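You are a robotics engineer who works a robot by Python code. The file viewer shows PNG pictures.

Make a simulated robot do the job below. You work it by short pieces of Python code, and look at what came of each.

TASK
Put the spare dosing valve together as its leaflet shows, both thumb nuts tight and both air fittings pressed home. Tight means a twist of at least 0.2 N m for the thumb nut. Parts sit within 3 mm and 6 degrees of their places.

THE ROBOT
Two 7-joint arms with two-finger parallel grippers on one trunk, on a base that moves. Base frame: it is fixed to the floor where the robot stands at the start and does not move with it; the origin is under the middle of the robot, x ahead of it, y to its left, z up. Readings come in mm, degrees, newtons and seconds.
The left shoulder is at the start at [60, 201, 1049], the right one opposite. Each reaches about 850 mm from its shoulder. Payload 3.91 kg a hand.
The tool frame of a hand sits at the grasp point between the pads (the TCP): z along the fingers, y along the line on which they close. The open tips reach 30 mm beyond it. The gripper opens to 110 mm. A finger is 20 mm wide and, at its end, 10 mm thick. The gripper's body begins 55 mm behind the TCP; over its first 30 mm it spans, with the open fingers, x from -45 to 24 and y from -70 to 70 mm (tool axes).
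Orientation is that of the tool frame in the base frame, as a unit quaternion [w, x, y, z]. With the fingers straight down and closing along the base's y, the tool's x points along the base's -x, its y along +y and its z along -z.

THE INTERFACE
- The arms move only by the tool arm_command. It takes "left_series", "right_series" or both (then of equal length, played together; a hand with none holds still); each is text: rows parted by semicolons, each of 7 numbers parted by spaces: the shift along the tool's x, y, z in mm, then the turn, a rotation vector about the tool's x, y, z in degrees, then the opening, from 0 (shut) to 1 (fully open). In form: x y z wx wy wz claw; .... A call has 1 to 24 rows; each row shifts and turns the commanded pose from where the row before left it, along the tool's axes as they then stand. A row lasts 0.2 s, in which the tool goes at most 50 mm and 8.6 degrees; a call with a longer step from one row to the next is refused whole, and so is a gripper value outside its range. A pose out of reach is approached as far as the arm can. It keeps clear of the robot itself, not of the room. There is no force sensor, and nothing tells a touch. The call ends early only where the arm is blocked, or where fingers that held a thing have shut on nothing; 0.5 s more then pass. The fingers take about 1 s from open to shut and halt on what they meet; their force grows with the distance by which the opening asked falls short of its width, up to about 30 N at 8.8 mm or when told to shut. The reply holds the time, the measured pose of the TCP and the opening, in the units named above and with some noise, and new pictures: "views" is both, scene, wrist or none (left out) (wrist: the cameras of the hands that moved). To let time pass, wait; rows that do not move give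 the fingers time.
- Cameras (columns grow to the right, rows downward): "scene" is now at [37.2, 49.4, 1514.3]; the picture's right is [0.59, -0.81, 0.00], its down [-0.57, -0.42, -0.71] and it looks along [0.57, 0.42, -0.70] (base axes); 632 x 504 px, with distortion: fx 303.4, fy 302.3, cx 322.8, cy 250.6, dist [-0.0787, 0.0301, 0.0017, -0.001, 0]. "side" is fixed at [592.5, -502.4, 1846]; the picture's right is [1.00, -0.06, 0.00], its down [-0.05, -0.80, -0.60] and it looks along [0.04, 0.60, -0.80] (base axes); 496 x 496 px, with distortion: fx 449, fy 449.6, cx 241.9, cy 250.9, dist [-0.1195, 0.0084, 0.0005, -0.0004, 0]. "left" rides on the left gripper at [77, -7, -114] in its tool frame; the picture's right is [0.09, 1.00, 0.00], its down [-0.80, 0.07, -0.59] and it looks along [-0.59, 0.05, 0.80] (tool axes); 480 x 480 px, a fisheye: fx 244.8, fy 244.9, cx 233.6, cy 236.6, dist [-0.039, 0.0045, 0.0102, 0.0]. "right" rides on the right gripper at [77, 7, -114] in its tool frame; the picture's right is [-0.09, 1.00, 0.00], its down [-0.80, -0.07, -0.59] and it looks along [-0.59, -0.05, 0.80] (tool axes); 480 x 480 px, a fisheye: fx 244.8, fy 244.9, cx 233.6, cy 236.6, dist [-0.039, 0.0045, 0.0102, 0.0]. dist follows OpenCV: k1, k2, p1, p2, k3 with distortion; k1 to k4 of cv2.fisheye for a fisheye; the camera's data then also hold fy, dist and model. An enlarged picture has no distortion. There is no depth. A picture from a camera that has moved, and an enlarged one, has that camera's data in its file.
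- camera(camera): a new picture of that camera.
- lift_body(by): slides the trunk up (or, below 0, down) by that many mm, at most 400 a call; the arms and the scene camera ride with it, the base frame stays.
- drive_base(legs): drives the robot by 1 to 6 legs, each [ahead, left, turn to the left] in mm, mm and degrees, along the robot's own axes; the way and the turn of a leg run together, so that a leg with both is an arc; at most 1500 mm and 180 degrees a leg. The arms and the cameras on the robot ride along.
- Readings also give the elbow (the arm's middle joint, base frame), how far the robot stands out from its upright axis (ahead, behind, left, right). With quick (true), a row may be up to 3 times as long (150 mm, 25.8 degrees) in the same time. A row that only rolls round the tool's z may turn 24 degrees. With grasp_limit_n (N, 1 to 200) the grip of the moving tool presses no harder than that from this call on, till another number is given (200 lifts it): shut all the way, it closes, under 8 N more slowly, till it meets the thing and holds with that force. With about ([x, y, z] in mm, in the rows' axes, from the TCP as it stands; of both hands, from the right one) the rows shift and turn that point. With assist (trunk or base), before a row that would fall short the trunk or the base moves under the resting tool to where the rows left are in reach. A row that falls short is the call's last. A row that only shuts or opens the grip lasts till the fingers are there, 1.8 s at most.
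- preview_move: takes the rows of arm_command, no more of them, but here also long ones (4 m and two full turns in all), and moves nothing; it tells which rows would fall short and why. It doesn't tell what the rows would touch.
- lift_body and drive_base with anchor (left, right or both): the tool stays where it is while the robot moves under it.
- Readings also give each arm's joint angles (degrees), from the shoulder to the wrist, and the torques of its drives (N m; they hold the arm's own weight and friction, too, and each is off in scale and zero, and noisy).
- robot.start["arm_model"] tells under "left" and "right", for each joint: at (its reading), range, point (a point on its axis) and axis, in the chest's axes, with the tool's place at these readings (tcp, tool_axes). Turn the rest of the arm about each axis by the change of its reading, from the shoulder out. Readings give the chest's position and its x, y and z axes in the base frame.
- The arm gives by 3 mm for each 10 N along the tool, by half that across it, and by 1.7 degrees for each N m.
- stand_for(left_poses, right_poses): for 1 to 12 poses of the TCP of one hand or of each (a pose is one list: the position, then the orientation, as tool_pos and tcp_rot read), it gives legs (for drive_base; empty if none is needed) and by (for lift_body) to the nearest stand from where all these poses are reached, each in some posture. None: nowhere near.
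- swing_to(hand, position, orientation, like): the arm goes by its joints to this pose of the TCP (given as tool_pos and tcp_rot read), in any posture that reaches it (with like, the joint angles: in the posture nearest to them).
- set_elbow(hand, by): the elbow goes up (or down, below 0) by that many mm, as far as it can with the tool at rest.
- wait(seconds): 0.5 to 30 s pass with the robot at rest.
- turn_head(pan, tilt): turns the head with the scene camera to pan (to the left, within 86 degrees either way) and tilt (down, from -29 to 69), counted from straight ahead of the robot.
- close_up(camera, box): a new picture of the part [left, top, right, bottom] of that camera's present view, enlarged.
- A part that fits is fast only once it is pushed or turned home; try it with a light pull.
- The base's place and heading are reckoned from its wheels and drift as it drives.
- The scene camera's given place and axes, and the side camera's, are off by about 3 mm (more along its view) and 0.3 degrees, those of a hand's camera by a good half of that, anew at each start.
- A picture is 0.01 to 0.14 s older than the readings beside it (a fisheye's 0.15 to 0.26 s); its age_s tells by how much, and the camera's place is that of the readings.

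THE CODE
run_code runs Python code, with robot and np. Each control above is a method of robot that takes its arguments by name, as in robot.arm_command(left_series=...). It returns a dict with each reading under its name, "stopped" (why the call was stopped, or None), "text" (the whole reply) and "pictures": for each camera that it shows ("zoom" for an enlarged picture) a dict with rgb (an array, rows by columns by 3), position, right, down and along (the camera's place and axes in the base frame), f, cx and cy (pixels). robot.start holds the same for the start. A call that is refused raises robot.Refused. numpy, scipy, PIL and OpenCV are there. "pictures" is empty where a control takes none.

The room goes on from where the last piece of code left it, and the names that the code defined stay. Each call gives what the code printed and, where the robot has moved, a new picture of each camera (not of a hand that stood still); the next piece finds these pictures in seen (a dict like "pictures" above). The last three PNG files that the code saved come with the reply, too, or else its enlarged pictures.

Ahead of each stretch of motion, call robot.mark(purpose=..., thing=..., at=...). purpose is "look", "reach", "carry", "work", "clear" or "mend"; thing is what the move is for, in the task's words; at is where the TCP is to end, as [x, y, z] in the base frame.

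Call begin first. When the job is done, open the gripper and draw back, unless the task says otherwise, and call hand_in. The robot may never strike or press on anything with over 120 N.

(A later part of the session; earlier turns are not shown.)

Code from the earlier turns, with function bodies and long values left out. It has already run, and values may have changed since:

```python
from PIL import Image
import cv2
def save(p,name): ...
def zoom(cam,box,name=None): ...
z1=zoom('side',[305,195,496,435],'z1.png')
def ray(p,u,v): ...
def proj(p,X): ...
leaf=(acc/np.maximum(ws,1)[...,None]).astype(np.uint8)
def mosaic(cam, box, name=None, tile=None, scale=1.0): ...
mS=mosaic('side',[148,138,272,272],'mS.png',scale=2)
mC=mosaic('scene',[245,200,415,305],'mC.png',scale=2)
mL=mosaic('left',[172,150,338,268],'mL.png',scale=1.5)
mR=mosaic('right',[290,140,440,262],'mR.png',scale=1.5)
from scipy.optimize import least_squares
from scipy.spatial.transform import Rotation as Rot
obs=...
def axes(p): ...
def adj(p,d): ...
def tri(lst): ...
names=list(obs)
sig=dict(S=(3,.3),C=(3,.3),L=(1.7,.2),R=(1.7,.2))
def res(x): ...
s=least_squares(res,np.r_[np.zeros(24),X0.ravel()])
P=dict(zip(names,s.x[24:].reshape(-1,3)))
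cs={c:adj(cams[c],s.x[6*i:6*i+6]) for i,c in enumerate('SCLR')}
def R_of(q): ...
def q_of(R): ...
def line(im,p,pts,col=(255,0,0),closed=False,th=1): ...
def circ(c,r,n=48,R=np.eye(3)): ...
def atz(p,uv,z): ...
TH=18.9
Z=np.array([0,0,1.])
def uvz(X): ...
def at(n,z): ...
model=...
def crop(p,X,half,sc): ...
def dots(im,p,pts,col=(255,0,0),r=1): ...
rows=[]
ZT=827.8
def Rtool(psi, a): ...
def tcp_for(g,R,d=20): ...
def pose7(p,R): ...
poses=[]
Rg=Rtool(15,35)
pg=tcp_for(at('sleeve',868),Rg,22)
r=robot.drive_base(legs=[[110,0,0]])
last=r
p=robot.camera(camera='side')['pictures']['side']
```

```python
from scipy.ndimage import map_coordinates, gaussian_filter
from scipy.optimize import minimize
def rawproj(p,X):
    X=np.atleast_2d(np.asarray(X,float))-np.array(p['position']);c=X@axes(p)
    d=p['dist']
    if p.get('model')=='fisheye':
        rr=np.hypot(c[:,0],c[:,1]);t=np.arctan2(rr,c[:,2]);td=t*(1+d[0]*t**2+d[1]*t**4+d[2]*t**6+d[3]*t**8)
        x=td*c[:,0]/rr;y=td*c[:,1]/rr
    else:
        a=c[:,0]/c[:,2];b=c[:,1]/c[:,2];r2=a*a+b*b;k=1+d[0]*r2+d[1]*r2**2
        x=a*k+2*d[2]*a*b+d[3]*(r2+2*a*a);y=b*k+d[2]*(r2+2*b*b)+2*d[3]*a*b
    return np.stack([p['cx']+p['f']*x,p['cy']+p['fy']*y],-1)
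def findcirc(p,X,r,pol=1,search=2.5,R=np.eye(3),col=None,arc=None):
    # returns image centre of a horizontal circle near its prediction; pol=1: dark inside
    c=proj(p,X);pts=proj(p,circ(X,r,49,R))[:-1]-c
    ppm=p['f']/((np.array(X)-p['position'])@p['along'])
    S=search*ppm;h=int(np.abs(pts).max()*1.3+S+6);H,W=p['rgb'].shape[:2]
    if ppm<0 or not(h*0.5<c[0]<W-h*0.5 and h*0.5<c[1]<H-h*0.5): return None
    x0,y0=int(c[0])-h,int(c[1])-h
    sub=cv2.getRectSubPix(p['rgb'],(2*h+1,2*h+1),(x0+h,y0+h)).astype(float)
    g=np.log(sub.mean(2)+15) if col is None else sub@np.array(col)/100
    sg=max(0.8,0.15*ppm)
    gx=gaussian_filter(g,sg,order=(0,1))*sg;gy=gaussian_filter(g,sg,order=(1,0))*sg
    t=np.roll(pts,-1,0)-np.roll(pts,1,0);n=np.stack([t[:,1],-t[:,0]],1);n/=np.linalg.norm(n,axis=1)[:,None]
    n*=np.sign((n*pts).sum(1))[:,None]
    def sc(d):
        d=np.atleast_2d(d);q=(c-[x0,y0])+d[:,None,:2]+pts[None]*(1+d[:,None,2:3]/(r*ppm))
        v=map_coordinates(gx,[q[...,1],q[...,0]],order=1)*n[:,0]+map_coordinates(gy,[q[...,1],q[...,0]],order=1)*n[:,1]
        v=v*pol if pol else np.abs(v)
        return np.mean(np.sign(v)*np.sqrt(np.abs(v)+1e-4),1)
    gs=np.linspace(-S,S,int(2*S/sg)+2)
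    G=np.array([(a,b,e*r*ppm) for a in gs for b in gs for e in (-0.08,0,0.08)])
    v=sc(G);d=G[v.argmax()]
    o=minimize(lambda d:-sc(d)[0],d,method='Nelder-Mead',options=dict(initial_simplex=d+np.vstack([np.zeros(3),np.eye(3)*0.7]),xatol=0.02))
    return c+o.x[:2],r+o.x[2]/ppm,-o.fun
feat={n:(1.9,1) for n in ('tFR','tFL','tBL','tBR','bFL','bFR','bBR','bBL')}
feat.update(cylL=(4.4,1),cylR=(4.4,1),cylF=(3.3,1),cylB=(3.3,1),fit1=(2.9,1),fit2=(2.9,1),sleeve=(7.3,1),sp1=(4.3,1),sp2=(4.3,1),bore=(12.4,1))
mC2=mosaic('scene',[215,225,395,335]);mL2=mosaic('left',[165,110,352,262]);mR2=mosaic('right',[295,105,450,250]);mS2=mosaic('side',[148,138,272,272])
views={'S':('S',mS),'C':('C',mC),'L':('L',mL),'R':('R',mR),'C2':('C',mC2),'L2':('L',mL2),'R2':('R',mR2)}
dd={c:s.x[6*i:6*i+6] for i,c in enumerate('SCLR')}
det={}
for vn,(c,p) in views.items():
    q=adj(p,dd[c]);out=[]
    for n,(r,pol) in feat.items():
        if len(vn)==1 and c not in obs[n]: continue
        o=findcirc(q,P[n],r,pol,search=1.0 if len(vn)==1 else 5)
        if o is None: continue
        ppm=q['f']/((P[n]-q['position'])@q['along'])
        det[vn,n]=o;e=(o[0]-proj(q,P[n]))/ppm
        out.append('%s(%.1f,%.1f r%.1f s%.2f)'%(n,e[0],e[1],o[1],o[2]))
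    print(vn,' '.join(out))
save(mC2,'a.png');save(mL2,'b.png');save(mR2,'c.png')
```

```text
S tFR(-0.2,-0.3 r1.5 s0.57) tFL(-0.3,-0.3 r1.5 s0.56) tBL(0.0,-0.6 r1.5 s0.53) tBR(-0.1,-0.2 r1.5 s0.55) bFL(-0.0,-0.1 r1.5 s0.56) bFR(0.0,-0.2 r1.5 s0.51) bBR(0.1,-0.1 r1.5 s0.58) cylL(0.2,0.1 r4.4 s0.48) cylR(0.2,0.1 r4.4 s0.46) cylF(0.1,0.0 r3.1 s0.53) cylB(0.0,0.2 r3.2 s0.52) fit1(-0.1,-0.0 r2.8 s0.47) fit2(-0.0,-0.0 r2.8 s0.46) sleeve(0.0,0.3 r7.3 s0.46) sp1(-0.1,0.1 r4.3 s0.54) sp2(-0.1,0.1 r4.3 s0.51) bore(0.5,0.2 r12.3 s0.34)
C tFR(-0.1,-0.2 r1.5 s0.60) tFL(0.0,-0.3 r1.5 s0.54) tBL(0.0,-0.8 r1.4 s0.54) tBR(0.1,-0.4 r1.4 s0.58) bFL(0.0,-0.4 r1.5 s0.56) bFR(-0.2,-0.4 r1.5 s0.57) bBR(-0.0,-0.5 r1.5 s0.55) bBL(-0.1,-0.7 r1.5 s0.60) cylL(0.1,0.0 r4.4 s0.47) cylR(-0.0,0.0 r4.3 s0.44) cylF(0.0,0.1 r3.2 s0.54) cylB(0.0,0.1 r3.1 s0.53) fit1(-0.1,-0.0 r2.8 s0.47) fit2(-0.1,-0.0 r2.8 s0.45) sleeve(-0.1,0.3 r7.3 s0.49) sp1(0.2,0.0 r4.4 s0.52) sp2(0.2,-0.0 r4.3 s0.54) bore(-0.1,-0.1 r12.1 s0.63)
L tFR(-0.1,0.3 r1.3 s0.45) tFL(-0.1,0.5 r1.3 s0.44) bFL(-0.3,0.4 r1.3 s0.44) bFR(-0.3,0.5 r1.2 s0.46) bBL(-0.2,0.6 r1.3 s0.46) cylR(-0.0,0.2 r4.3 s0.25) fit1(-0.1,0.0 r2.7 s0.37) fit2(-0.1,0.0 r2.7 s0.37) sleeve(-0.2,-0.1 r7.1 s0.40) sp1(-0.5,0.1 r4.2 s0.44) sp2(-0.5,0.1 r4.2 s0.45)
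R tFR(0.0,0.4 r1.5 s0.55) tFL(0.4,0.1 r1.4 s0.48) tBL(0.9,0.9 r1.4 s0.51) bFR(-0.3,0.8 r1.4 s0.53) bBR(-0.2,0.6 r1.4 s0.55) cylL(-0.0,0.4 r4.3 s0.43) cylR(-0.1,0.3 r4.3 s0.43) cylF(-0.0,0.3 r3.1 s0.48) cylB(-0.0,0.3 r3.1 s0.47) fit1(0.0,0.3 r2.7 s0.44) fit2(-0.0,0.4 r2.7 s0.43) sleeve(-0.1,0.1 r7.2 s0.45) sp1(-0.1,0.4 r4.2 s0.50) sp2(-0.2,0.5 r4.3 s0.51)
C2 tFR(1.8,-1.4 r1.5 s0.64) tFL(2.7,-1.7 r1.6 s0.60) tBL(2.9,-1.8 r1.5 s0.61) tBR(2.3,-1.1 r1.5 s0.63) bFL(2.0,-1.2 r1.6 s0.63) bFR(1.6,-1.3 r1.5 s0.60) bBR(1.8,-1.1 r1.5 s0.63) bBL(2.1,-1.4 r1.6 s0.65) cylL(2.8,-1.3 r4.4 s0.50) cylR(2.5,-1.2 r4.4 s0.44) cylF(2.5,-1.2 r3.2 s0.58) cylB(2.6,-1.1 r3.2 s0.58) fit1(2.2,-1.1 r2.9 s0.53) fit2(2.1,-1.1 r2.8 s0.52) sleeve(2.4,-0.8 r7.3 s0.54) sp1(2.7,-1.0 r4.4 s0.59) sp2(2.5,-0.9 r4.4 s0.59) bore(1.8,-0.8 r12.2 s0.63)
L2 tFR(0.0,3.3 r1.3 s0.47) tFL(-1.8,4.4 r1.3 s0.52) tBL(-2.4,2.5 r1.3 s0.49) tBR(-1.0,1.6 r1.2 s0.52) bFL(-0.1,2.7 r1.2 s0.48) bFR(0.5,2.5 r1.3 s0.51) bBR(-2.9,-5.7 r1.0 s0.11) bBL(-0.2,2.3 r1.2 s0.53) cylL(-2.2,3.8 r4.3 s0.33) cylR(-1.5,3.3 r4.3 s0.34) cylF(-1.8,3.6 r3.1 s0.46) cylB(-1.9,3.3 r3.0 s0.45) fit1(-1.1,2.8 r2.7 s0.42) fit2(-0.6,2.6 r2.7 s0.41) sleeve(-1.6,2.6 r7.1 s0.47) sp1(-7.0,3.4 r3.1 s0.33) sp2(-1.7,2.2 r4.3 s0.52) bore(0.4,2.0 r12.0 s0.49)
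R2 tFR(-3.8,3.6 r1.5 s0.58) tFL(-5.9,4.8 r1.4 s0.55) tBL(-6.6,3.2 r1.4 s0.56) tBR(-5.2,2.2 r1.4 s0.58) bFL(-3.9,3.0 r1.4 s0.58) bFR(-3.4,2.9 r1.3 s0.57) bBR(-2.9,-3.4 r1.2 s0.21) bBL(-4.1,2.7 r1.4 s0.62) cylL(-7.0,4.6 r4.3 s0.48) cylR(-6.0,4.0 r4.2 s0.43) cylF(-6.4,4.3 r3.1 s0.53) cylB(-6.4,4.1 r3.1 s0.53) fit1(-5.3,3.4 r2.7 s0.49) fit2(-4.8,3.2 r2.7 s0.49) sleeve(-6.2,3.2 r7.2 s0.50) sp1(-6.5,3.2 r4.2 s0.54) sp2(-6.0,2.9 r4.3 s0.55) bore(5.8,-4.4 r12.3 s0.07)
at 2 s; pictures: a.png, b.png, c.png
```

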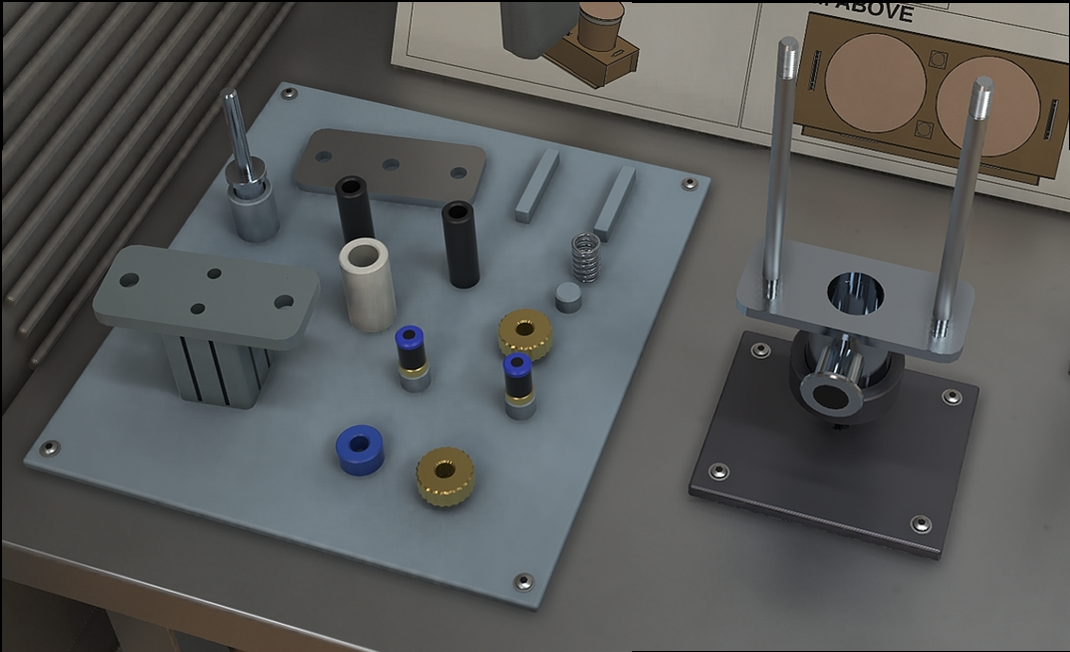

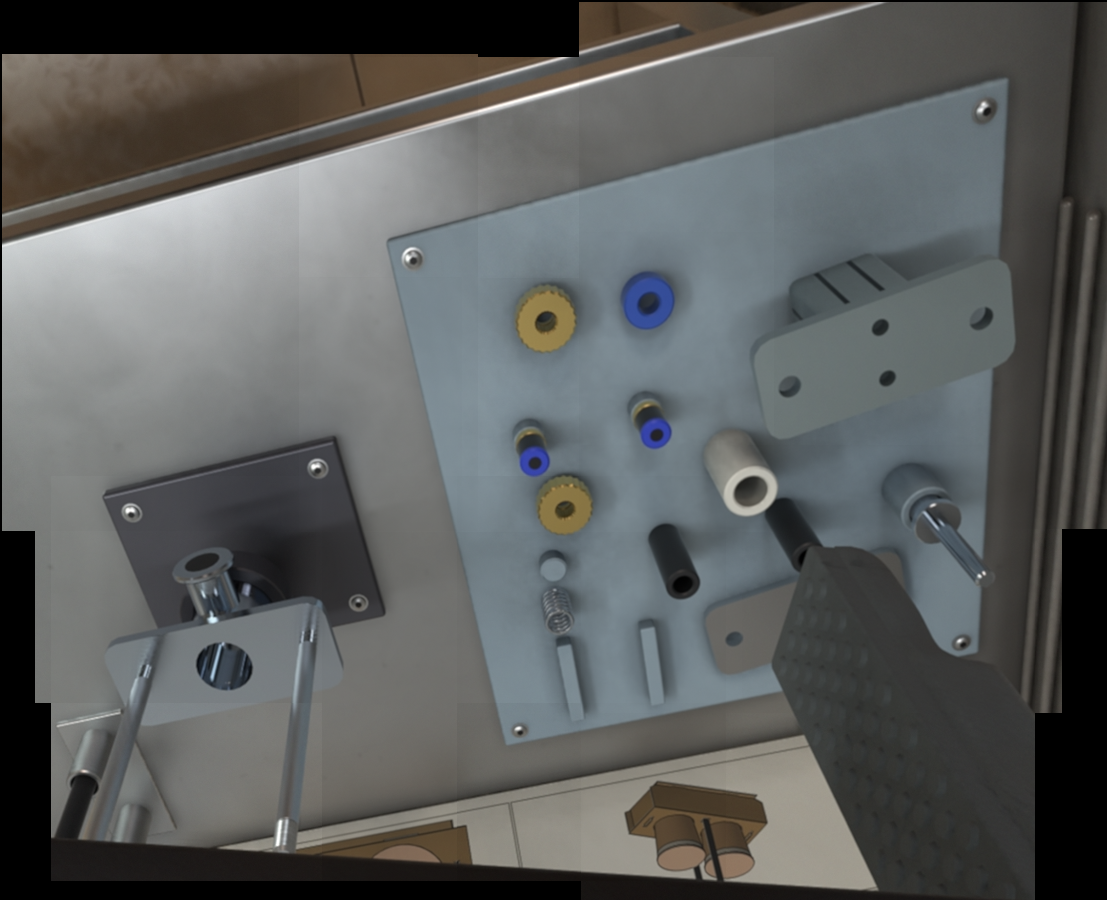

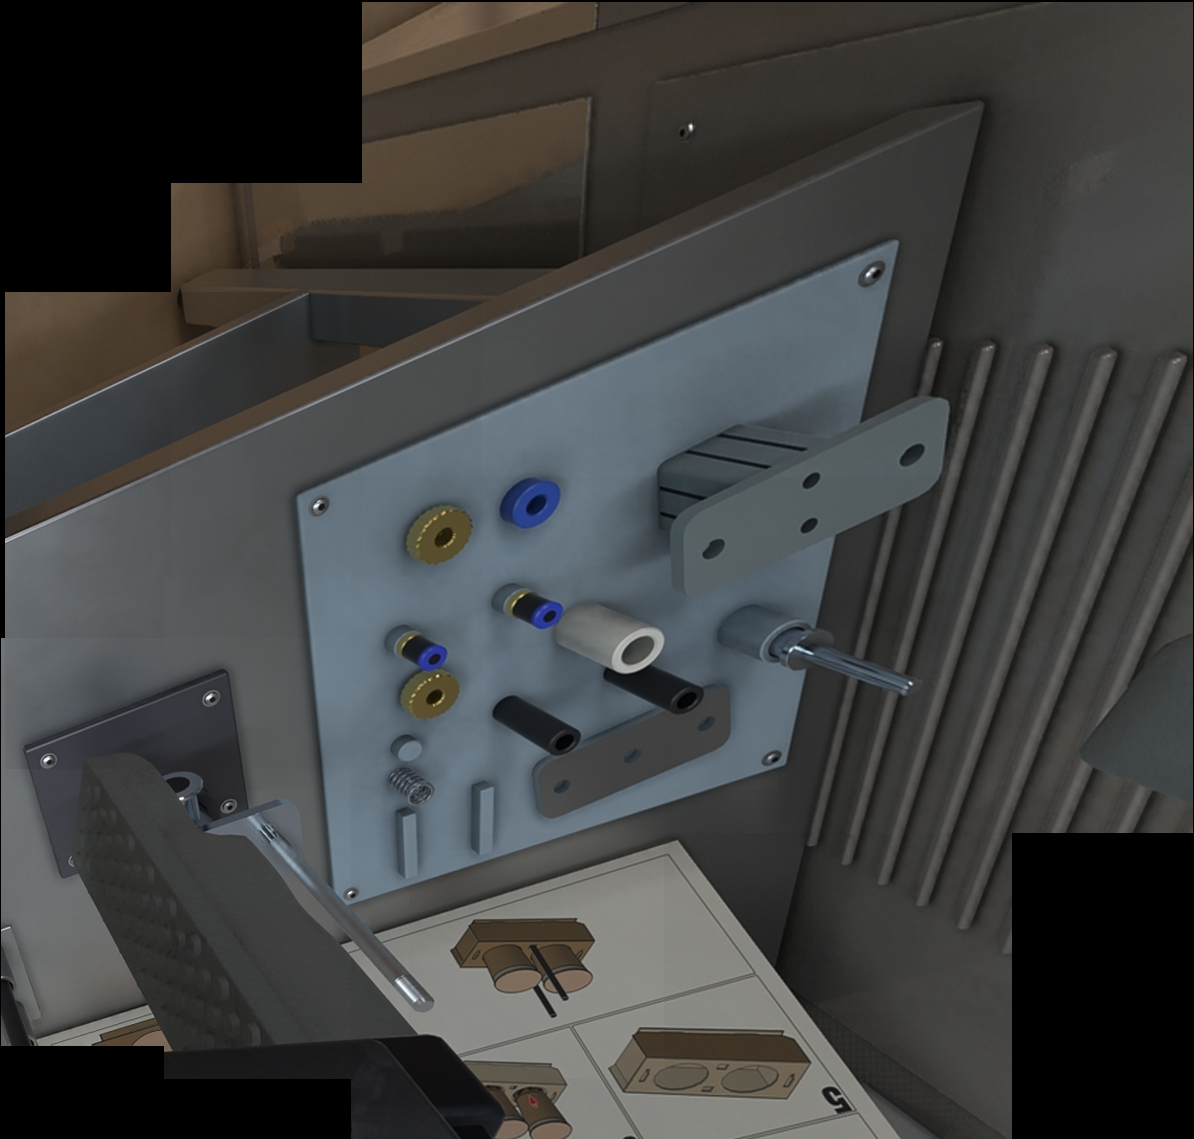

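```python
ob={}
for (vn,n),o in det.items():
    if o[2]>0.36 and not (vn,n)==('L2','sp1'): ob[vn,n]=(o[0],0.1)
for n in names:
    if n not in feat:
        for c,uv in obs[n].items(): ob[c,n]=(np.array(uv,float),0.3)
for k,uv in {('C2','rodL'):(788,42),('C2','rodR'):(984,81),('C2','needle'):(230,92),('L2','needle'):(985,578),('R2','rodL'):(426,1003),('R2','needle'):(911,686),
 ('C2','nut1'):(445,469),('C2','nut2'):(525,328),('C2','blue'):(359,443),('C2','spring'):(585,244),('C2','plL'):(323.5,156.5),('C2','plM'):(390.5,164.5),('C2','plR'):(458.5,173),
 ('L2','nut1'):(546,321),('L2','nut2'):(565,509),('L2','blue'):(649,302),('L2','spring'):(559,621),('L2','plR'):(734,638.5),
 ('R2','plL'):(706,722),('R2','plM'):(632,755.5),('R2','plR'):(561,786.5)}.items(): ob[k]=(np.array(uv,float),0.4)
vns=list(views)
def xform(p,Rm,t):
    q=dict(p);M=Rm@axes(p);q['position']=Rm@np.array(p['position'])+t;q['right'],q['down'],q['along']=M.T;return q
def build(x):
    Ro=Rot.from_euler('z',x[26],degrees=True).as_matrix();to=np.array([x[24],x[25],0])
    out={}
    for j,vn in enumerate(vns):
        c,p=views[vn];i='SCLR'.index(c)
        q=adj(p,x[6*i:6*i+6]+x[27+6*j:33+6*j])
        out[vn]=xform(q,Ro,to) if len(vn)==1 else q
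    return out,dict(zip(names,x[69:].reshape(-1,3)))
def res2(x):
    cv,Pp=build(x);r=[]
    for i,c in enumerate('SCLR'): d=x[6*i:6*i+6];r+=list(d[:3]/sig[c][0])+list(d[3:]/sig[c][1])
    r+=list(x[24:27]/[5,5,1])
    r+=list((x[27:69].reshape(-1,6)/[.4,.4,.4,.06,.06,.06]).ravel())
    for (vn,n),(uv,sg) in ob.items():
        q=cv[vn];ppm=q['f']/((Pp[n]-q['position'])@q['along']);r+=list((proj(q,Pp[n])-uv)/ppm/sg)
    for grp in (['tFR','tFL','tBL','tBR'],['bFL','bFR','bBR','bBL'],['rodL','rodR'],['nut1','nut2'],['sp1','sp2'],['fit1','fit2'],['cylL','cylR','cylF','cylB'],['plL','plM','plR']):
        zs=np.array([Pp[g][2] for g in grp]);r+=list((zs-zs.mean())/0.05)
    return np.array(r)
s2=least_squares(res2,np.r_[s.x[:24],np.zeros(45),s.x[24:]],loss='soft_l1',f_scale=2)
cv_,P=build(s2.x)
print(s2.cost,len(s2.fun));print(s2.x[:24].reshape(4,6),s2.x[24:27]);print(s2.x[27:69].reshape(-1,6))
d=P['tFL']+P['tBL']-P['tFR']-P['tBR'];d2=P['tBL']+P['tBR']-P['tFL']-P['tFR']
print(np.degrees(np.arctan2(d[1],d[0]))-90,np.degrees(np.arctan2(d2[1],d2[0])))
TH=(np.degrees(np.arctan2(d[1],d[0]))-90+np.degrees(np.arctan2(d2[1],d2[0])))/2
U=np.array([np.cos(np.radians(TH)),np.sin(np.radians(TH)),0]);V=np.array([-U[1],U[0],0])
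O=np.mean([P[k] for k in ('bFL','bFR','bBL','bBR')],0);O[2]=0
for n in P: print(n,P[n],uvz(P[n]))
```

```text
62.10496213724017 412
[[ 0.36 -0.8  -1.35  0.01  0.17 -0.01]
 [ 2.17 -1.28  3.73 -0.04  0.12  0.24]
 [ 0.05 -0.98  0.81  0.01 -0.07 -0.07]
 [-0.85  1.81 -1.51  0.   -0.06 -0.03]] [ 3.29  0.51 -0.11]
[[ 0.01 -0.01 -0.02  0.    0.01 -0.  ]
 [-0.51 -0.16  0.13 -0.    0.03  0.01]
 [ 0.24  0.21 -0.8  -0.    0.06  0.02]
 [ 0.22 -0.02 -0.39 -0.08  0.07 -0.02]
 [ 0.58  0.14 -0.07  0.   -0.02 -0.  ]
 [-0.24 -0.26  0.94  0.   -0.07 -0.03]
 [-0.28  0.11  0.29  0.08 -0.08  0.01]]
18.809273018162102 18.75138376589858
tFR [461.47 342.46 828.58] [-119.44  114.54  828.58]
tFL [384.44 568.61 828.56] [-119.56  353.44  828.56]
tBL [629.23 651.67 828.58] [138.94 353.27 828.58]
tBR [706.24 425.6  828.56] [139.06 114.44 828.56]
bFL [560.25 305.57 830.56] [-37.8   47.81 830.56]
bFR [591.08 215.08 830.58] [-37.74 -47.8  830.58]
bBR [662.63 239.38 830.54] [ 37.82 -47.82 830.54]
bBL [631.75 329.89 830.56] [ 37.72  47.81 830.56]
nut1 [478.82 402.29 841.79] [-83.75 165.59 841.79]
nut2 [565.22 425.49 841.79] [  5.51 159.75 841.79]
blue [468.08 446.22 837.64] [-79.78 210.64 837.64]
fit1 [517.36 456.02 861.97] [-29.97 204.05 861.97]
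fit2 [535.01 404.23 861.97] [-29.93 149.34 861.97]
sleeve [536.25 501.45 870.99] [  2.54 240.98 870.99]
sp1 [564.03 534.91 875.78] [ 39.62 263.72 875.78]
sp2 [582.64 480.28 875.78] [ 39.64 206.   875.78]
needle [544.9  591.61 923.51] [ 39.76 323.56 923.51]
cylL [449.4  567.02 888.66] [-58.58 331.02 888.66]
cylR [482.62 499.12 888.68] [-48.99 256.04 888.68]
cylF [456.17 528.27 888.66] [-64.64 292.16 888.66]
cylB [475.8  537.84 888.67] [-42.97 294.9  888.67]
plL [599.93 595.71 831.9 ] [ 93.17 309.72 831.9 ]
plM [617.22 562.1  831.9 ] [ 98.73 272.34 831.9 ]
plR [634.33 528.34 831.9 ] [104.05 234.87 831.9 ]
spring [622.08 431.43 849.42] [ 61.26 147.06 849.42]
rodL [ 599.3   308.77 1065.39] [   0.2    38.26 1065.39]
rodR [ 624.04  236.98 1065.4 ] [   0.51  -37.67 1065.4 ]
bore [611.59 272.63 930.47] [  0.2    0.09 930.47]
at 2 s; pictures: none, as the robot has not moved
```

```python
ZT=826.4
def W(u,v,z): return O+u*U+v*V+z*Z
print('leaflet',uvz(tri([(cv_['S'],(1176,301)),(cv_['R'],(1056,1108))])[0]))
zs=xform(adj(z1,s2.x[:6]),Rot.from_euler('z',s2.x[26],degrees=True).as_matrix(),np.r_[s2.x[24:26],0])
print('straws',uvz(atz(zs,(22,152),826)),uvz(atz(zs,(58,140),826)))
from scipy.interpolate import PchipInterpolator
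def boxpts(x,y,z,st=4):
    g=np.meshgrid(*[np.linspace(a,b,int(abs(b-a)/st)+2) for a,b in (x,y,z)],indexing='ij');p=np.stack([k.ravel() for k in g],1)
    m=np.zeros(len(p),bool)
    for i,(a,b) in enumerate((x,y,z)): m|=np.isclose(p[:,i],a)|np.isclose(p[:,i],b)
    return p[m]
rng=np.random.default_rng(0);sph=rng.normal(size=(500,3));sph/=np.linalg.norm(sph,axis=1)[:,None]
bodyp=np.vstack([boxpts((-24,24),(-62,62),(-100,-55),5),boxpts((-45,-24),(-20,20),(-98,-62),5)]+[circ((0,0,z),43) for z in np.arange(-170,-99,7)]+[sph*68+(0,0,-205),sph*24+(83,-7,-122)])
fingp=np.vstack([boxpts((-10,10),(0,10),(8,30),3),boxpts((-10.5,10.5),(0,14),(-38,8),3),boxpts((-13,13),(0,15),(-55,-38),4)])
def grip_pts(w): return np.vstack([bodyp,fingp+(0,w/2,0),(fingp+(0,w/2,0))*(1,-1,1)])
def sd_cyl(c,r,z0,z1):
    c=np.array(c[:2])
    def f(X):
        d=np.stack([np.linalg.norm(X[:,:2]-c,axis=1)-r,np.maximum(z0-X[:,2],X[:,2]-z1)],1)
        return np.linalg.norm(np.maximum(d,0),axis=1)+np.minimum(d.max(1),0)
    return f
def sd_box(c,psi,hu,hv,z0,z1):
    h=np.radians(TH+psi);A=np.array([[np.cos(h),-np.sin(h)],[np.sin(h),np.cos(h)]]);c=np.array(c[:2])
    def f(X):
        d=np.c_[np.abs((X[:,:2]-c)@A)-[hu,hv],np.maximum(z0-X[:,2],X[:,2]-z1)]
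        return np.linalg.norm(np.maximum(d,0),axis=1)+np.minimum(d.max(1),0)
    return f
cylC=(P['cylL']+P['cylR'])/2
OB={'tray':sd_box(W(100,0,0),0,270,600,780,ZT),'wall':sd_box(W(100,481,0),0,400,100,0,2000),
'leaflet':lambda X:(185+0.3*(X[:,2]-823)-(X-O)@U)*0.95,'straws':sd_box(W(120,-130,0),0,40,12,820,1040),
'sleeve':sd_cyl(P['sleeve'],11.8,ZT,871),'sp1':sd_cyl(P['sp1'],7.6,ZT,876),'sp2':sd_cyl(P['sp2'],7.6,ZT,876),'blue':sd_cyl(P['blue'],11,ZT,838),
'nut1':sd_cyl(P['nut1'],13.7,ZT,842),'nut2':sd_cyl(P['nut2'],13.7,ZT,842),'fit1':sd_cyl(P['fit1'],7.3,ZT,862),'fit2':sd_cyl(P['fit2'],7.3,ZT,862),
'spring':sd_cyl(P['spring'],7.3,ZT,850),'needle':sd_cyl(P['needle'],3.8,ZT,924),'holder':sd_cyl(P['needle'],11,ZT,869),
'cyl':sd_box(cylC,7.3,21,51,879,889),'cylb':sd_box(cylC,7.3,19,19,ZT,880),'plate':sd_box(P['plM'],8.3,21,51,ZT,832),
'pin':sd_cyl(atz(cv_['C2'],(568,292),834),6.6,ZT,834),
'bar1':sd_box(atz(cv_['C2'],(538,180),833),0,23,3.5,ZT,833),'bar2':sd_box(atz(cv_['C2'],(615,198),833),0,23,3.5,ZT,833),
'rodL':sd_cyl(P['rodL'],3.8,930,1065.4),'rodR':sd_cyl(P['rodR'],3.8,930,1065.4),'flange':sd_box(O,0,21,51,820,930.5),'vbody':sd_box(O,0,46,26,820,915)}
print('pin',uvz(atz(cv_['C2'],(568,292),834)),uvz(atz(cv_['C2'],(538,180),833)),uvz(atz(cv_['C2'],(615,198),833)))
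print('cyl edges',[uvz(atz(cv_['L2'],uv,888.67)) for uv in ((875,297),(892,406),(758,392),(1014,312))])
def clear(path,skip=(),n=4):
    m={}
    for p,R,w in path:
        X=grip_pts(w)@R.T+p
        for k,f in OB.items():
            if k not in skip: m[k]=min(m.get(k,1e9),f(X).min())
    return [(k,round(float(v),1)) for k,v in sorted(m.items(),key=lambda kv:kv[1])[:n]]
# state: tcp, heading, lean, opening (all commanded)
cmd=dict(p=np.array([409.0,333.0,1252.6]),psi=-TH,a=0.0,w=110.0)
def plan(wps,v=220,wmax=8.0,acc=500,dense=False):
    # wps: list of (tcp,psi,a,w); one flowing path through them
    S=np.array([np.r_[cmd['p'],cmd['psi'],cmd['a'],cmd['w']]]+[np.r_[p,psi,a,w] for p,psi,a,w in wps])
    def cost(D): return np.maximum(np.linalg.norm(D[:,:3],axis=1),np.hypot(D[:,3],D[:,4])*v*0.2/wmax)
    t=np.r_[0,np.cumsum(cost(np.diff(S,axis=0))+1e-6)]
    f=PchipInterpolator(t,S);Q=f(np.linspace(0,t[-1],600))
    L=np.r_[0,np.cumsum(cost(np.diff(Q,axis=0))+1e-9)]
    vp=min(v,np.sqrt(acc*L[-1]));ta=vp/acc;T=L[-1]/vp+ta
    n=max(1,int(np.ceil(T/0.2)))*(4 if dense else 1);tt=np.arange(1,n+1)*T/n
    ss=np.where(tt<ta,0.5*acc*tt**2,np.where(tt>T-ta,L[-1]-0.5*acc*(T-tt)**2,vp*(tt-ta/2)))
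    out=np.stack([np.interp(ss,L,Q[:,i]) for i in range(6)],1);out[-1]=S[-1]
    return out
def aspath(Q): return [(q[:3],Rtool(q[3],q[4]),q[5]) for q in Q]
def rows_of(Q):
    p,R=cmd['p'],Rtool(cmd['psi'],cmd['a']);rows=[]
    for p2,R2,w in aspath(Q):
        rows.append(' '.join('%.4f'%x for x in np.r_[R.T@(p2-p),np.degrees(Rot.from_matrix(R.T@R2).as_rotvec()),np.clip(w/110,0,1)]));p,R=p2,R2
    return rows
s5,c5=np.sin(np.radians(5)),np.cos(np.radians(5));tl=np.radians(36.46)
Rm=np.stack([[s5,c5,0],[-np.cos(tl)*c5,np.cos(tl)*s5,-np.sin(tl)],[-np.sin(tl)*c5,np.sin(tl)*s5,np.cos(tl)]],1);tm=np.array([77.3,-6.8,-114.2])
def tool_from_cam(p): R=axes(p)@Rm.T;return np.array(p['position'])-R@tm,R
LOG=[]
def run(Q,quiet=False,**kw):
    global last
    for i in range(0,len(Q),24):
        q=Q[i:i+24];r=robot.arm_command(left_series='; '.join(rows_of(q)),**kw);last=r
        cmd.update(p=q[-1,:3].copy(),psi=q[-1,3],a=q[-1,4],w=q[-1,5])
        if r['stopped'] or 'short' in r['text']: print('STOPPED',r['text']);raise RuntimeError('stopped')
    report(r,quiet);return r
def report(r,quiet=False):
    R=Rtool(cmd['psi'],cmd['a']);pc,Rc=tool_from_cam(robot.camera(camera='left')['pictures']['left'])
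    e=np.array(r['left_tool_pos'])-cmd['p'];er=np.degrees(Rot.from_matrix(Rc@R.T).as_rotvec())
    LOG.append(dict(cmd=dict(cmd),r=r,pc=pc,Rc=Rc))
    if not quiet: print('t',r['t'],'cmd',uvz(cmd['p']),'read-cmd',e,'cam-cmd',pc-cmd['p'],'rot',er,'grip',r['left_grip_width'],'\n   q',r['left_joint angles'],'tau',r['left_joint torques'],'elbow',uvz(r['left_elbow']).round(),'chest z',r['chest position'][2])
def check(wps,skip=(),**kw):
    Q=plan(wps,**kw);print(len(Q),'rows; clearance',clear(aspath(plan(wps,dense=True,**kw)),skip),robot.preview_move(left_series='; '.join(rows_of(Q[:24])))['text']);return Q
for psi in (-25,-15,0,70):
    R=Rtool(psi,35);print(psi,clear([(tcp_for(at('sleeve',865),R,22),R,36)],('sleeve',)))
R=Rtool(-15,35)
Q=check([(tcp_for(at('sleeve',960),R,22),-15,35,38),(tcp_for(at('sleeve',905),R,22),-15,35,38)])
```

```text
leaflet [181.54 309.06 825.37]
straws [  91.31 -126.39  826.  ] [ 147.37 -127.52  826.  ]
pin [ 40.26 149.36 834.  ] [110.97 191.32 833.  ] [110.8  147.59 833.  ]
cyl edges [array([-76.97, 290.35, 888.67]), array([-30.41, 296.91, 888.67]), array([-49.67, 243.37, 888.67]), array([-57.92, 343.66, 888.67])]
-25 [('sp1', 6.3), ('cyl', 7.2), ('fit1', 11.7), ('wall', 17.1)]
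-15 [('cyl', 6.5), ('sp1', 9.9), ('fit1', 10.3), ('cylb', 16.3)]
0 [('cyl', 0.9), ('cylb', 10.5), ('fit1', 12.6), ('sp1', 16.7)]
70 [('cyl', -2.1), ('sp2', 7.2), ('sp1', 13.7), ('cylb', 19.6)]
12 rows; clearance [('sleeve', 23.0), ('cyl', 28.1), ('sp1', 28.6), ('fit1', 34.8)] every row is in reach
at 2 s; pictures: scene, side
```

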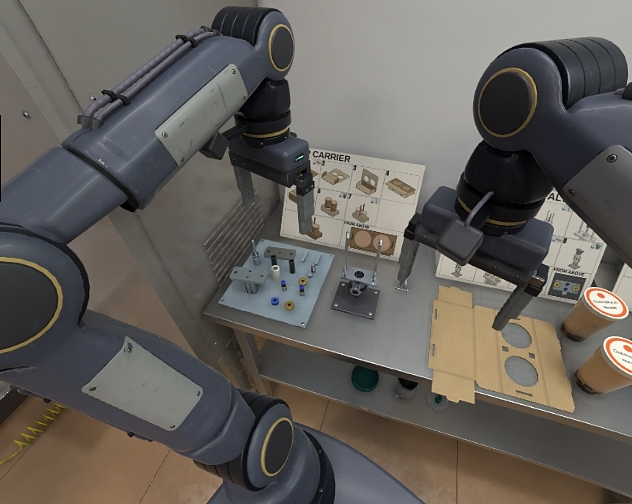

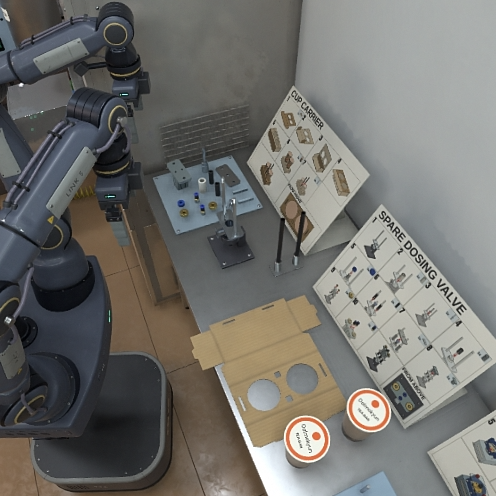

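```python
R=Rtool(-15,35)
def mark(purpose,thing,p): robot.mark(purpose=purpose,thing=thing,at=[round(float(x),1) for x in p])
mark('reach','white sleeve of the dosing valve',tcp_for(at('sleeve',865),R,22))
Q=check([(tcp_for(at('sleeve',960),R,22),-15,35,38),(tcp_for(at('sleeve',895),R,22),-15,35,38)])
run(Q)
def look(cam,X,half,d=None):
    # enlarged picture around points X (margin half, mm)
    p=robot.camera(camera=cam)['pictures'][cam]
    X=np.atleast_2d(X);pts=np.vstack([X+half*k for k in (p['right'],-p['right'],p['down'],-p['down'])])
    uv=rawproj(p,pts);H,Wd=p['rgb'].shape[:2]
    c=(uv.min(0)+uv.max(0))/2;sz=np.maximum(uv.max(0)-uv.min(0),[Wd/6,H/6]);k=min(1,max(sz[0]/Wd,sz[1]/H));sz=np.array([Wd,H])*k
    a=np.clip(c-sz/2,0,[Wd,H]-sz)
    return zoom(cam,[int(a[0]),int(a[1]),int(a[0]+sz[0]),int(a[1]+sz[1])])
hL=mosaic('left',[90,60,380,265],None,scale=0.8);save(hL,'a.png')
```

```text
12 rows; clearance [('sleeve', 13.9), ('sp1', 20.5), ('cyl', 23.0), ('fit1', 26.4)] every row is in reach
t 5.1 cmd [ -9.65 244.25 913.02] read-cmd [-0.96 -4.51 -1.32] cam-cmd [-0.22 -3.19 -1.61] rot [-0.18  0.11 -0.14] grip 38.1 
   q [43.3, 17.9, -5.5, 110.4, 48.9, 18.7, -92.9] tau [-3.31, -14.25, 1.45, -4.41, 0.15, -0.08, 0.03] elbow [-314.  218. 1327.] chest z 1048.7
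at 5 s; pictures: scene, left, side, a.png
```

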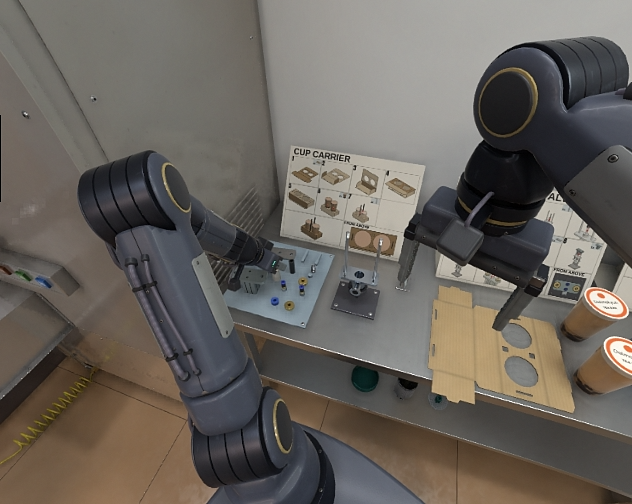

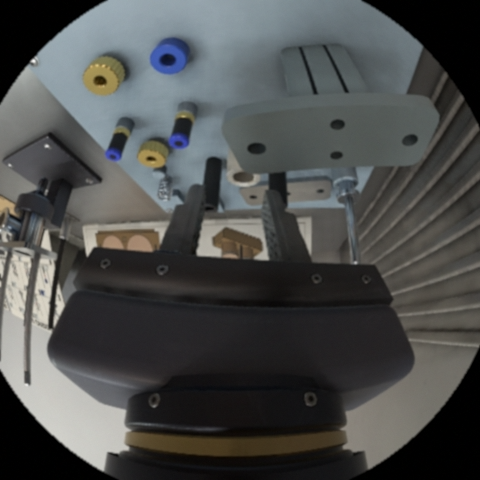

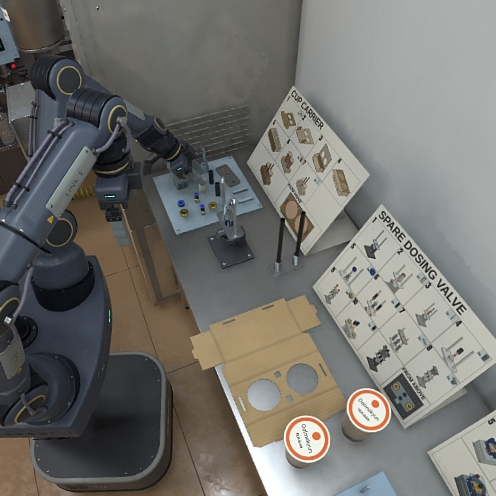

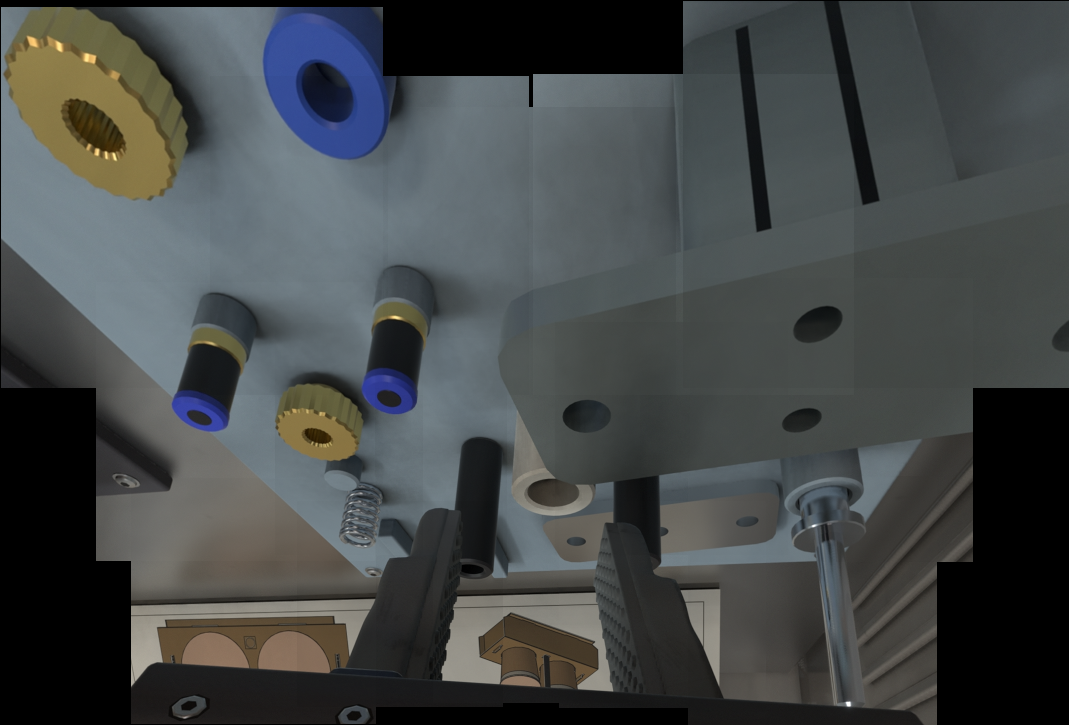

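```python
feat.update({n:(1.45,1) for n in ('tFR','tFL','tBL','tBR','bFL','bFR','bBR','bBL')});feat.update(cylF=(3.15,1),cylB=(3.15,1),fit1=(2.8,1),fit2=(2.8,1),bore=(12.2,1),plL=(4.4,1),plR=(4.4,1),plM=(4.4,1))
def setpose(p,q):
    o=dict(p)
    for k in ('position','right','down','along'): o[k]=q[k]
    return o
mount=dict(R=np.eye(3),t=np.zeros(3))   # true camera in the reported camera's axes
def guess(cam):
    p=robot.camera(camera=cam)['pictures'][cam]
    if cam=='side': return setpose(p,cv_['S'])
    if cam=='scene': return adj(p,s2.x[6:12])
    if cam=='right': return adj(p,s2.x[18:24])
    A=axes(p);q=dict(p);q['position']=p['position']+A@mount['t'];q['right'],q['down'],q['along']=(A@mount['R']).T;return q
def pnp(cam,ns,search=3,thr=0.36,verbose=True,g=None,prior=(2,0.3)):
    g=g or guess(cam);D=[]
    for n in ns:
        uv=rawproj(g,P[n])[0]
        if cam in('left','right') and (np.hypot(uv[0]-240,uv[1]-240)>235 or uv[1]>262): continue
        try: z=setpose(look(cam,P[n],feat[n][0]*1.3+search+2),g)
        except robot.Refused as e: continue
        o=findcirc(z,P[n],*feat[n],search=search)
        if o and o[2]>thr and abs(o[1]-feat[n][0])<0.4: D.append((n,z,o[0],z['f']/((P[n]-z['position'])@z['along'])))
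    def rs(d): return np.r_[np.concatenate([(proj(adj(z,d),P[n])-uv)/ppm/0.1 for n,z,uv,ppm in D]),d[:3]/prior[0],d[3:]/prior[1]]
    o=least_squares(rs,np.zeros(6),loss='soft_l1',f_scale=2)
    if verbose: print(cam,'pnp',o.x,{n:round(float(np.linalg.norm(e))*0.1,2) for (n,*_),e in zip(D,o.fun[:-6].reshape(-1,2))})
    return adj(g,o.x)
cL=pnp('left',list(feat))
pt,Rt=tool_from_cam(cL);print('tool-cmd',pt-cmd['p'],np.degrees(Rot.from_matrix(Rt@Rtool(cmd['psi'],cmd['a']).T).as_rotvec()))
def fingers(im,p,pt,Rt,w,col=(255,0,0)):
    for sy in (-1,1):
        for z in (30,0):
            line(im,p,[pt+Rt@np.array(a) for a in [(-10,w/2*sy,z),(10,w/2*sy,z),(10,(w/2+10)*sy,z),(-10,(w/2+10)*sy,z)]],col,closed=True)
ims=[]
cC=pnp('scene',['bFL','bFR','bBL','bBR','bore','tFR','tBR','fit1','fit2','sp2'])
for cam,g in (('left',cL),('side',guess('side')),('scene',cC),('right',pnp('right',['bFL','bFR','bBL','tFR','tBR','fit1','fit2','sp2']))):
    z=setpose(look(cam,pt+Rt@[0,0,20],42),g);z=crop(z,pt+Rt@[0,0,20],(400,330),800/84/(z['f']/((pt-z['position'])@z['along'])))
    z['rgb']=(255*(z['rgb']/255.)**0.7).astype(np.uint8)
    fingers(z['rgb'],z,pt,Rt,38);dots(z['rgb'],z,circ(P['sleeve'],11.8,25));ims.append(z['rgb'])
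Image.fromarray(np.vstack([np.hstack(ims[:2]),np.hstack(ims[2:])])).save('a.png')
```

```text
left pnp [-0.16 -2.44  1.79  0.01  0.04  0.01] {'tBR': 0.11, 'bFL': 0.32, 'bBL': 0.07, 'cylL': 0.11, 'cylR': 0.04, 'cylF': 0.06, 'cylB': 0.08, 'fit1': 0.09, 'fit2': 0.06, 'sleeve': 0.1, 'sp2': 0.6}
tool-cmd [-0.42 -5.6   0.08] [-0.17  0.15 -0.13]
scene pnp [ 2.   -0.05 -0.71  0.04  0.01 -0.01] {'bFL': 0.2, 'bFR': 0.04, 'bBL': 0.13, 'bBR': 0.05, 'bore': 0.07, 'tFR': 0.03, 'tBR': 0.1, 'fit1': 0.01, 'fit2': 0.13, 'sp2': 0.15}
right pnp [ 3.02  0.96 -0.3  -0.08  0.13 -0.08] {'bFL': 0.12, 'bFR': 0.09, 'bBL': 0.02, 'tFR': 0.08, 'tBR': 0.03, 'fit1': 0.08, 'fit2': 0.08, 'sp2': 0.09}
at 5 s; pictures: a.png
```

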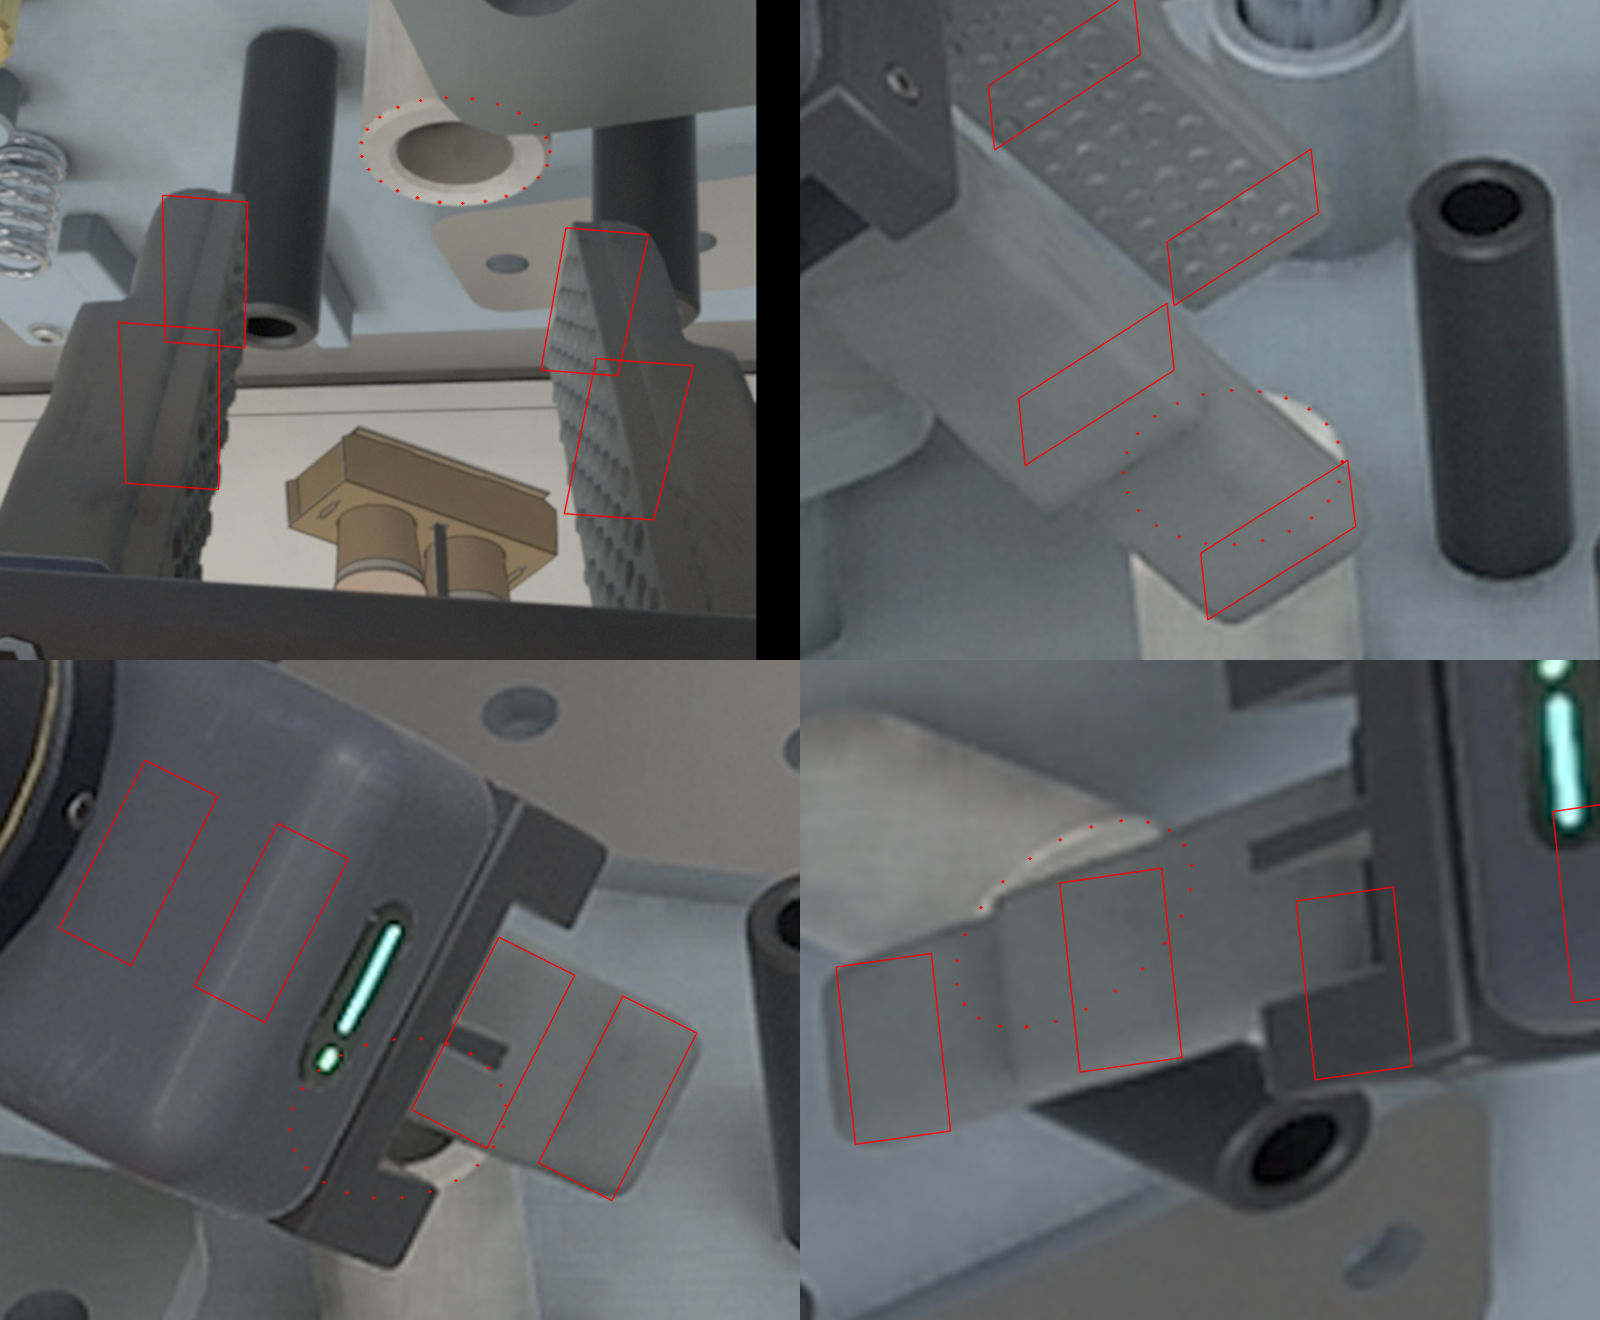

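```python
tm=np.array([77.3,-6.8,-115.7])
def rows_of(Q):
    p=cmd['p'];R=cmd.get('R');R=Rtool(cmd['psi'],cmd['a']) if R is None else R;rows=[]
    for p2,R2,w in aspath(Q):
        rows.append(' '.join('%.4f'%x for x in np.r_[R.T@(p2-p),np.degrees(Rot.from_matrix(R.T@R2).as_rotvec()),np.clip(w/110,0,1)]));p,R=p2,R2
    return rows
def run(Q,quiet=False,**kw):
    global last
    for i in range(0,len(Q),24):
        q=Q[i:i+24];r=robot.arm_command(left_series='; '.join(rows_of(q)),**kw);last=r
        cmd.update(p=q[-1,:3].copy(),psi=q[-1,3],a=q[-1,4],w=q[-1,5],R=None)
        if r['stopped'] or 'short' in r['text']: print('STOPPED',r['text']);raise RuntimeError('stopped')
    report(r,quiet);return r
def camguess():
    p=robot.camera(camera='left')['pictures']['left'];R=cmd.get('R');R=Rtool(cmd['psi'],cmd['a']) if R is None else R
    q=dict(p);q['position']=cmd['p']+R@tm;q['right'],q['down'],q['along']=(R@Rm).T;return q
FIX=[]
def fix(ns=None,apply=True,rot=True):
    global cL,pt,Rt
    ns=ns or list(feat)
    cL=pnp('left',ns,search=4,verbose=False,prior=(3,0.3))
    cL=pnp('left',ns,search=1,g=cL,prior=(3,0.3))
    pt,Rt=tool_from_cam(cL);e=pt-cmd['p'];er=np.degrees(Rot.from_matrix(Rt@Rtool(cmd['psi'],cmd['a']).T).as_rotvec())
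    print('true-cmd',e,'rot',er,'true uvz',uvz(pt),'true-reported',pt-LOG[-1]['pc'])
    FIX.append(dict(pt=pt,Rt=Rt,log=LOG[-1]))
    if apply:
        cmd['p']=pt.copy()
        if rot: cmd['R']=Rt.copy()
def grip_row(Q,w):
    q=(Q[-1] if len(Q) else np.r_[cmd['p'],cmd['psi'],cmd['a'],cmd['w']]).copy();q[5]=w;return np.vstack([np.reshape(Q,(-1,6)),q])
fix([n for n in feat if n!='sp2'])
R=Rtool(-15,35)
Q=check([(tcp_for(at('sleeve',884),R,22),-15,35,38),(tcp_for(at('sleeve',865),R,22),-15,35,38)],v=50,acc=200)
run(Q)
fix([n for n in feat if n not in('sp2','sleeve','sp1')],apply=False)
print('sleeve top in tool',Rt.T@(P['sleeve']-pt))
```

```text
left pnp [ 0.   -0.01  0.01  0.    0.    0.  ] {'tBR': 0.13, 'bFL': 0.26, 'bBL': 0.1, 'cylL': 0.06, 'cylR': 0.02, 'cylF': 0.04, 'cylB': 0.06, 'fit1': 0.08, 'fit2': 0.06, 'sleeve': 0.11}
true-cmd [ 0.42 -5.54 -1.12] rot [-0.16  0.15 -0.12] true uvz [-11.04 238.86 911.9 ] true-reported [ 0.63 -2.35  0.5 ]
5 rows; clearance [('cyl', 6.8), ('sleeve', 7.2), ('sp1', 9.7), ('fit1', 9.8)] every row is in reach
t 6.5 cmd [ -9.65 244.25 883.02] read-cmd [-0.06  2.19 -0.62] cam-cmd [-0.97  4.82 -0.67] rot [-0.17  0.21 -0.07] grip 38.1 
   q [49.7, 22.4, 0.0, 109.4, 55.5, 16.4, -102.0] tau [-2.69, -14.88, 1.86, -3.95, 0.28, 0.02, -0.06] elbow [-298.  236. 1307.] chest z 1048.7
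left pnp [-0.01 -0.   -0.01 -0.   -0.    0.  ] {'tBR': 0.25, 'bFL': 0.21, 'cylL': 0.05, 'cylR': 0.04, 'cylF': 0.05, 'cylB': 0.02, 'fit1': 0.1, 'fit2': 0.06}
true-cmd [0.25 1.43 1.97] rot [-0.2   0.15 -0.11] true uvz [ -8.95 245.52 884.99] true-reported [ 1.22 -3.39  2.64]
sleeve top in tool [-2.07 -1.34 18.51]
at 7 s; pictures: scene, left, side, 321_zoom.png, 323_zoom.png, 325_zoom.png
```

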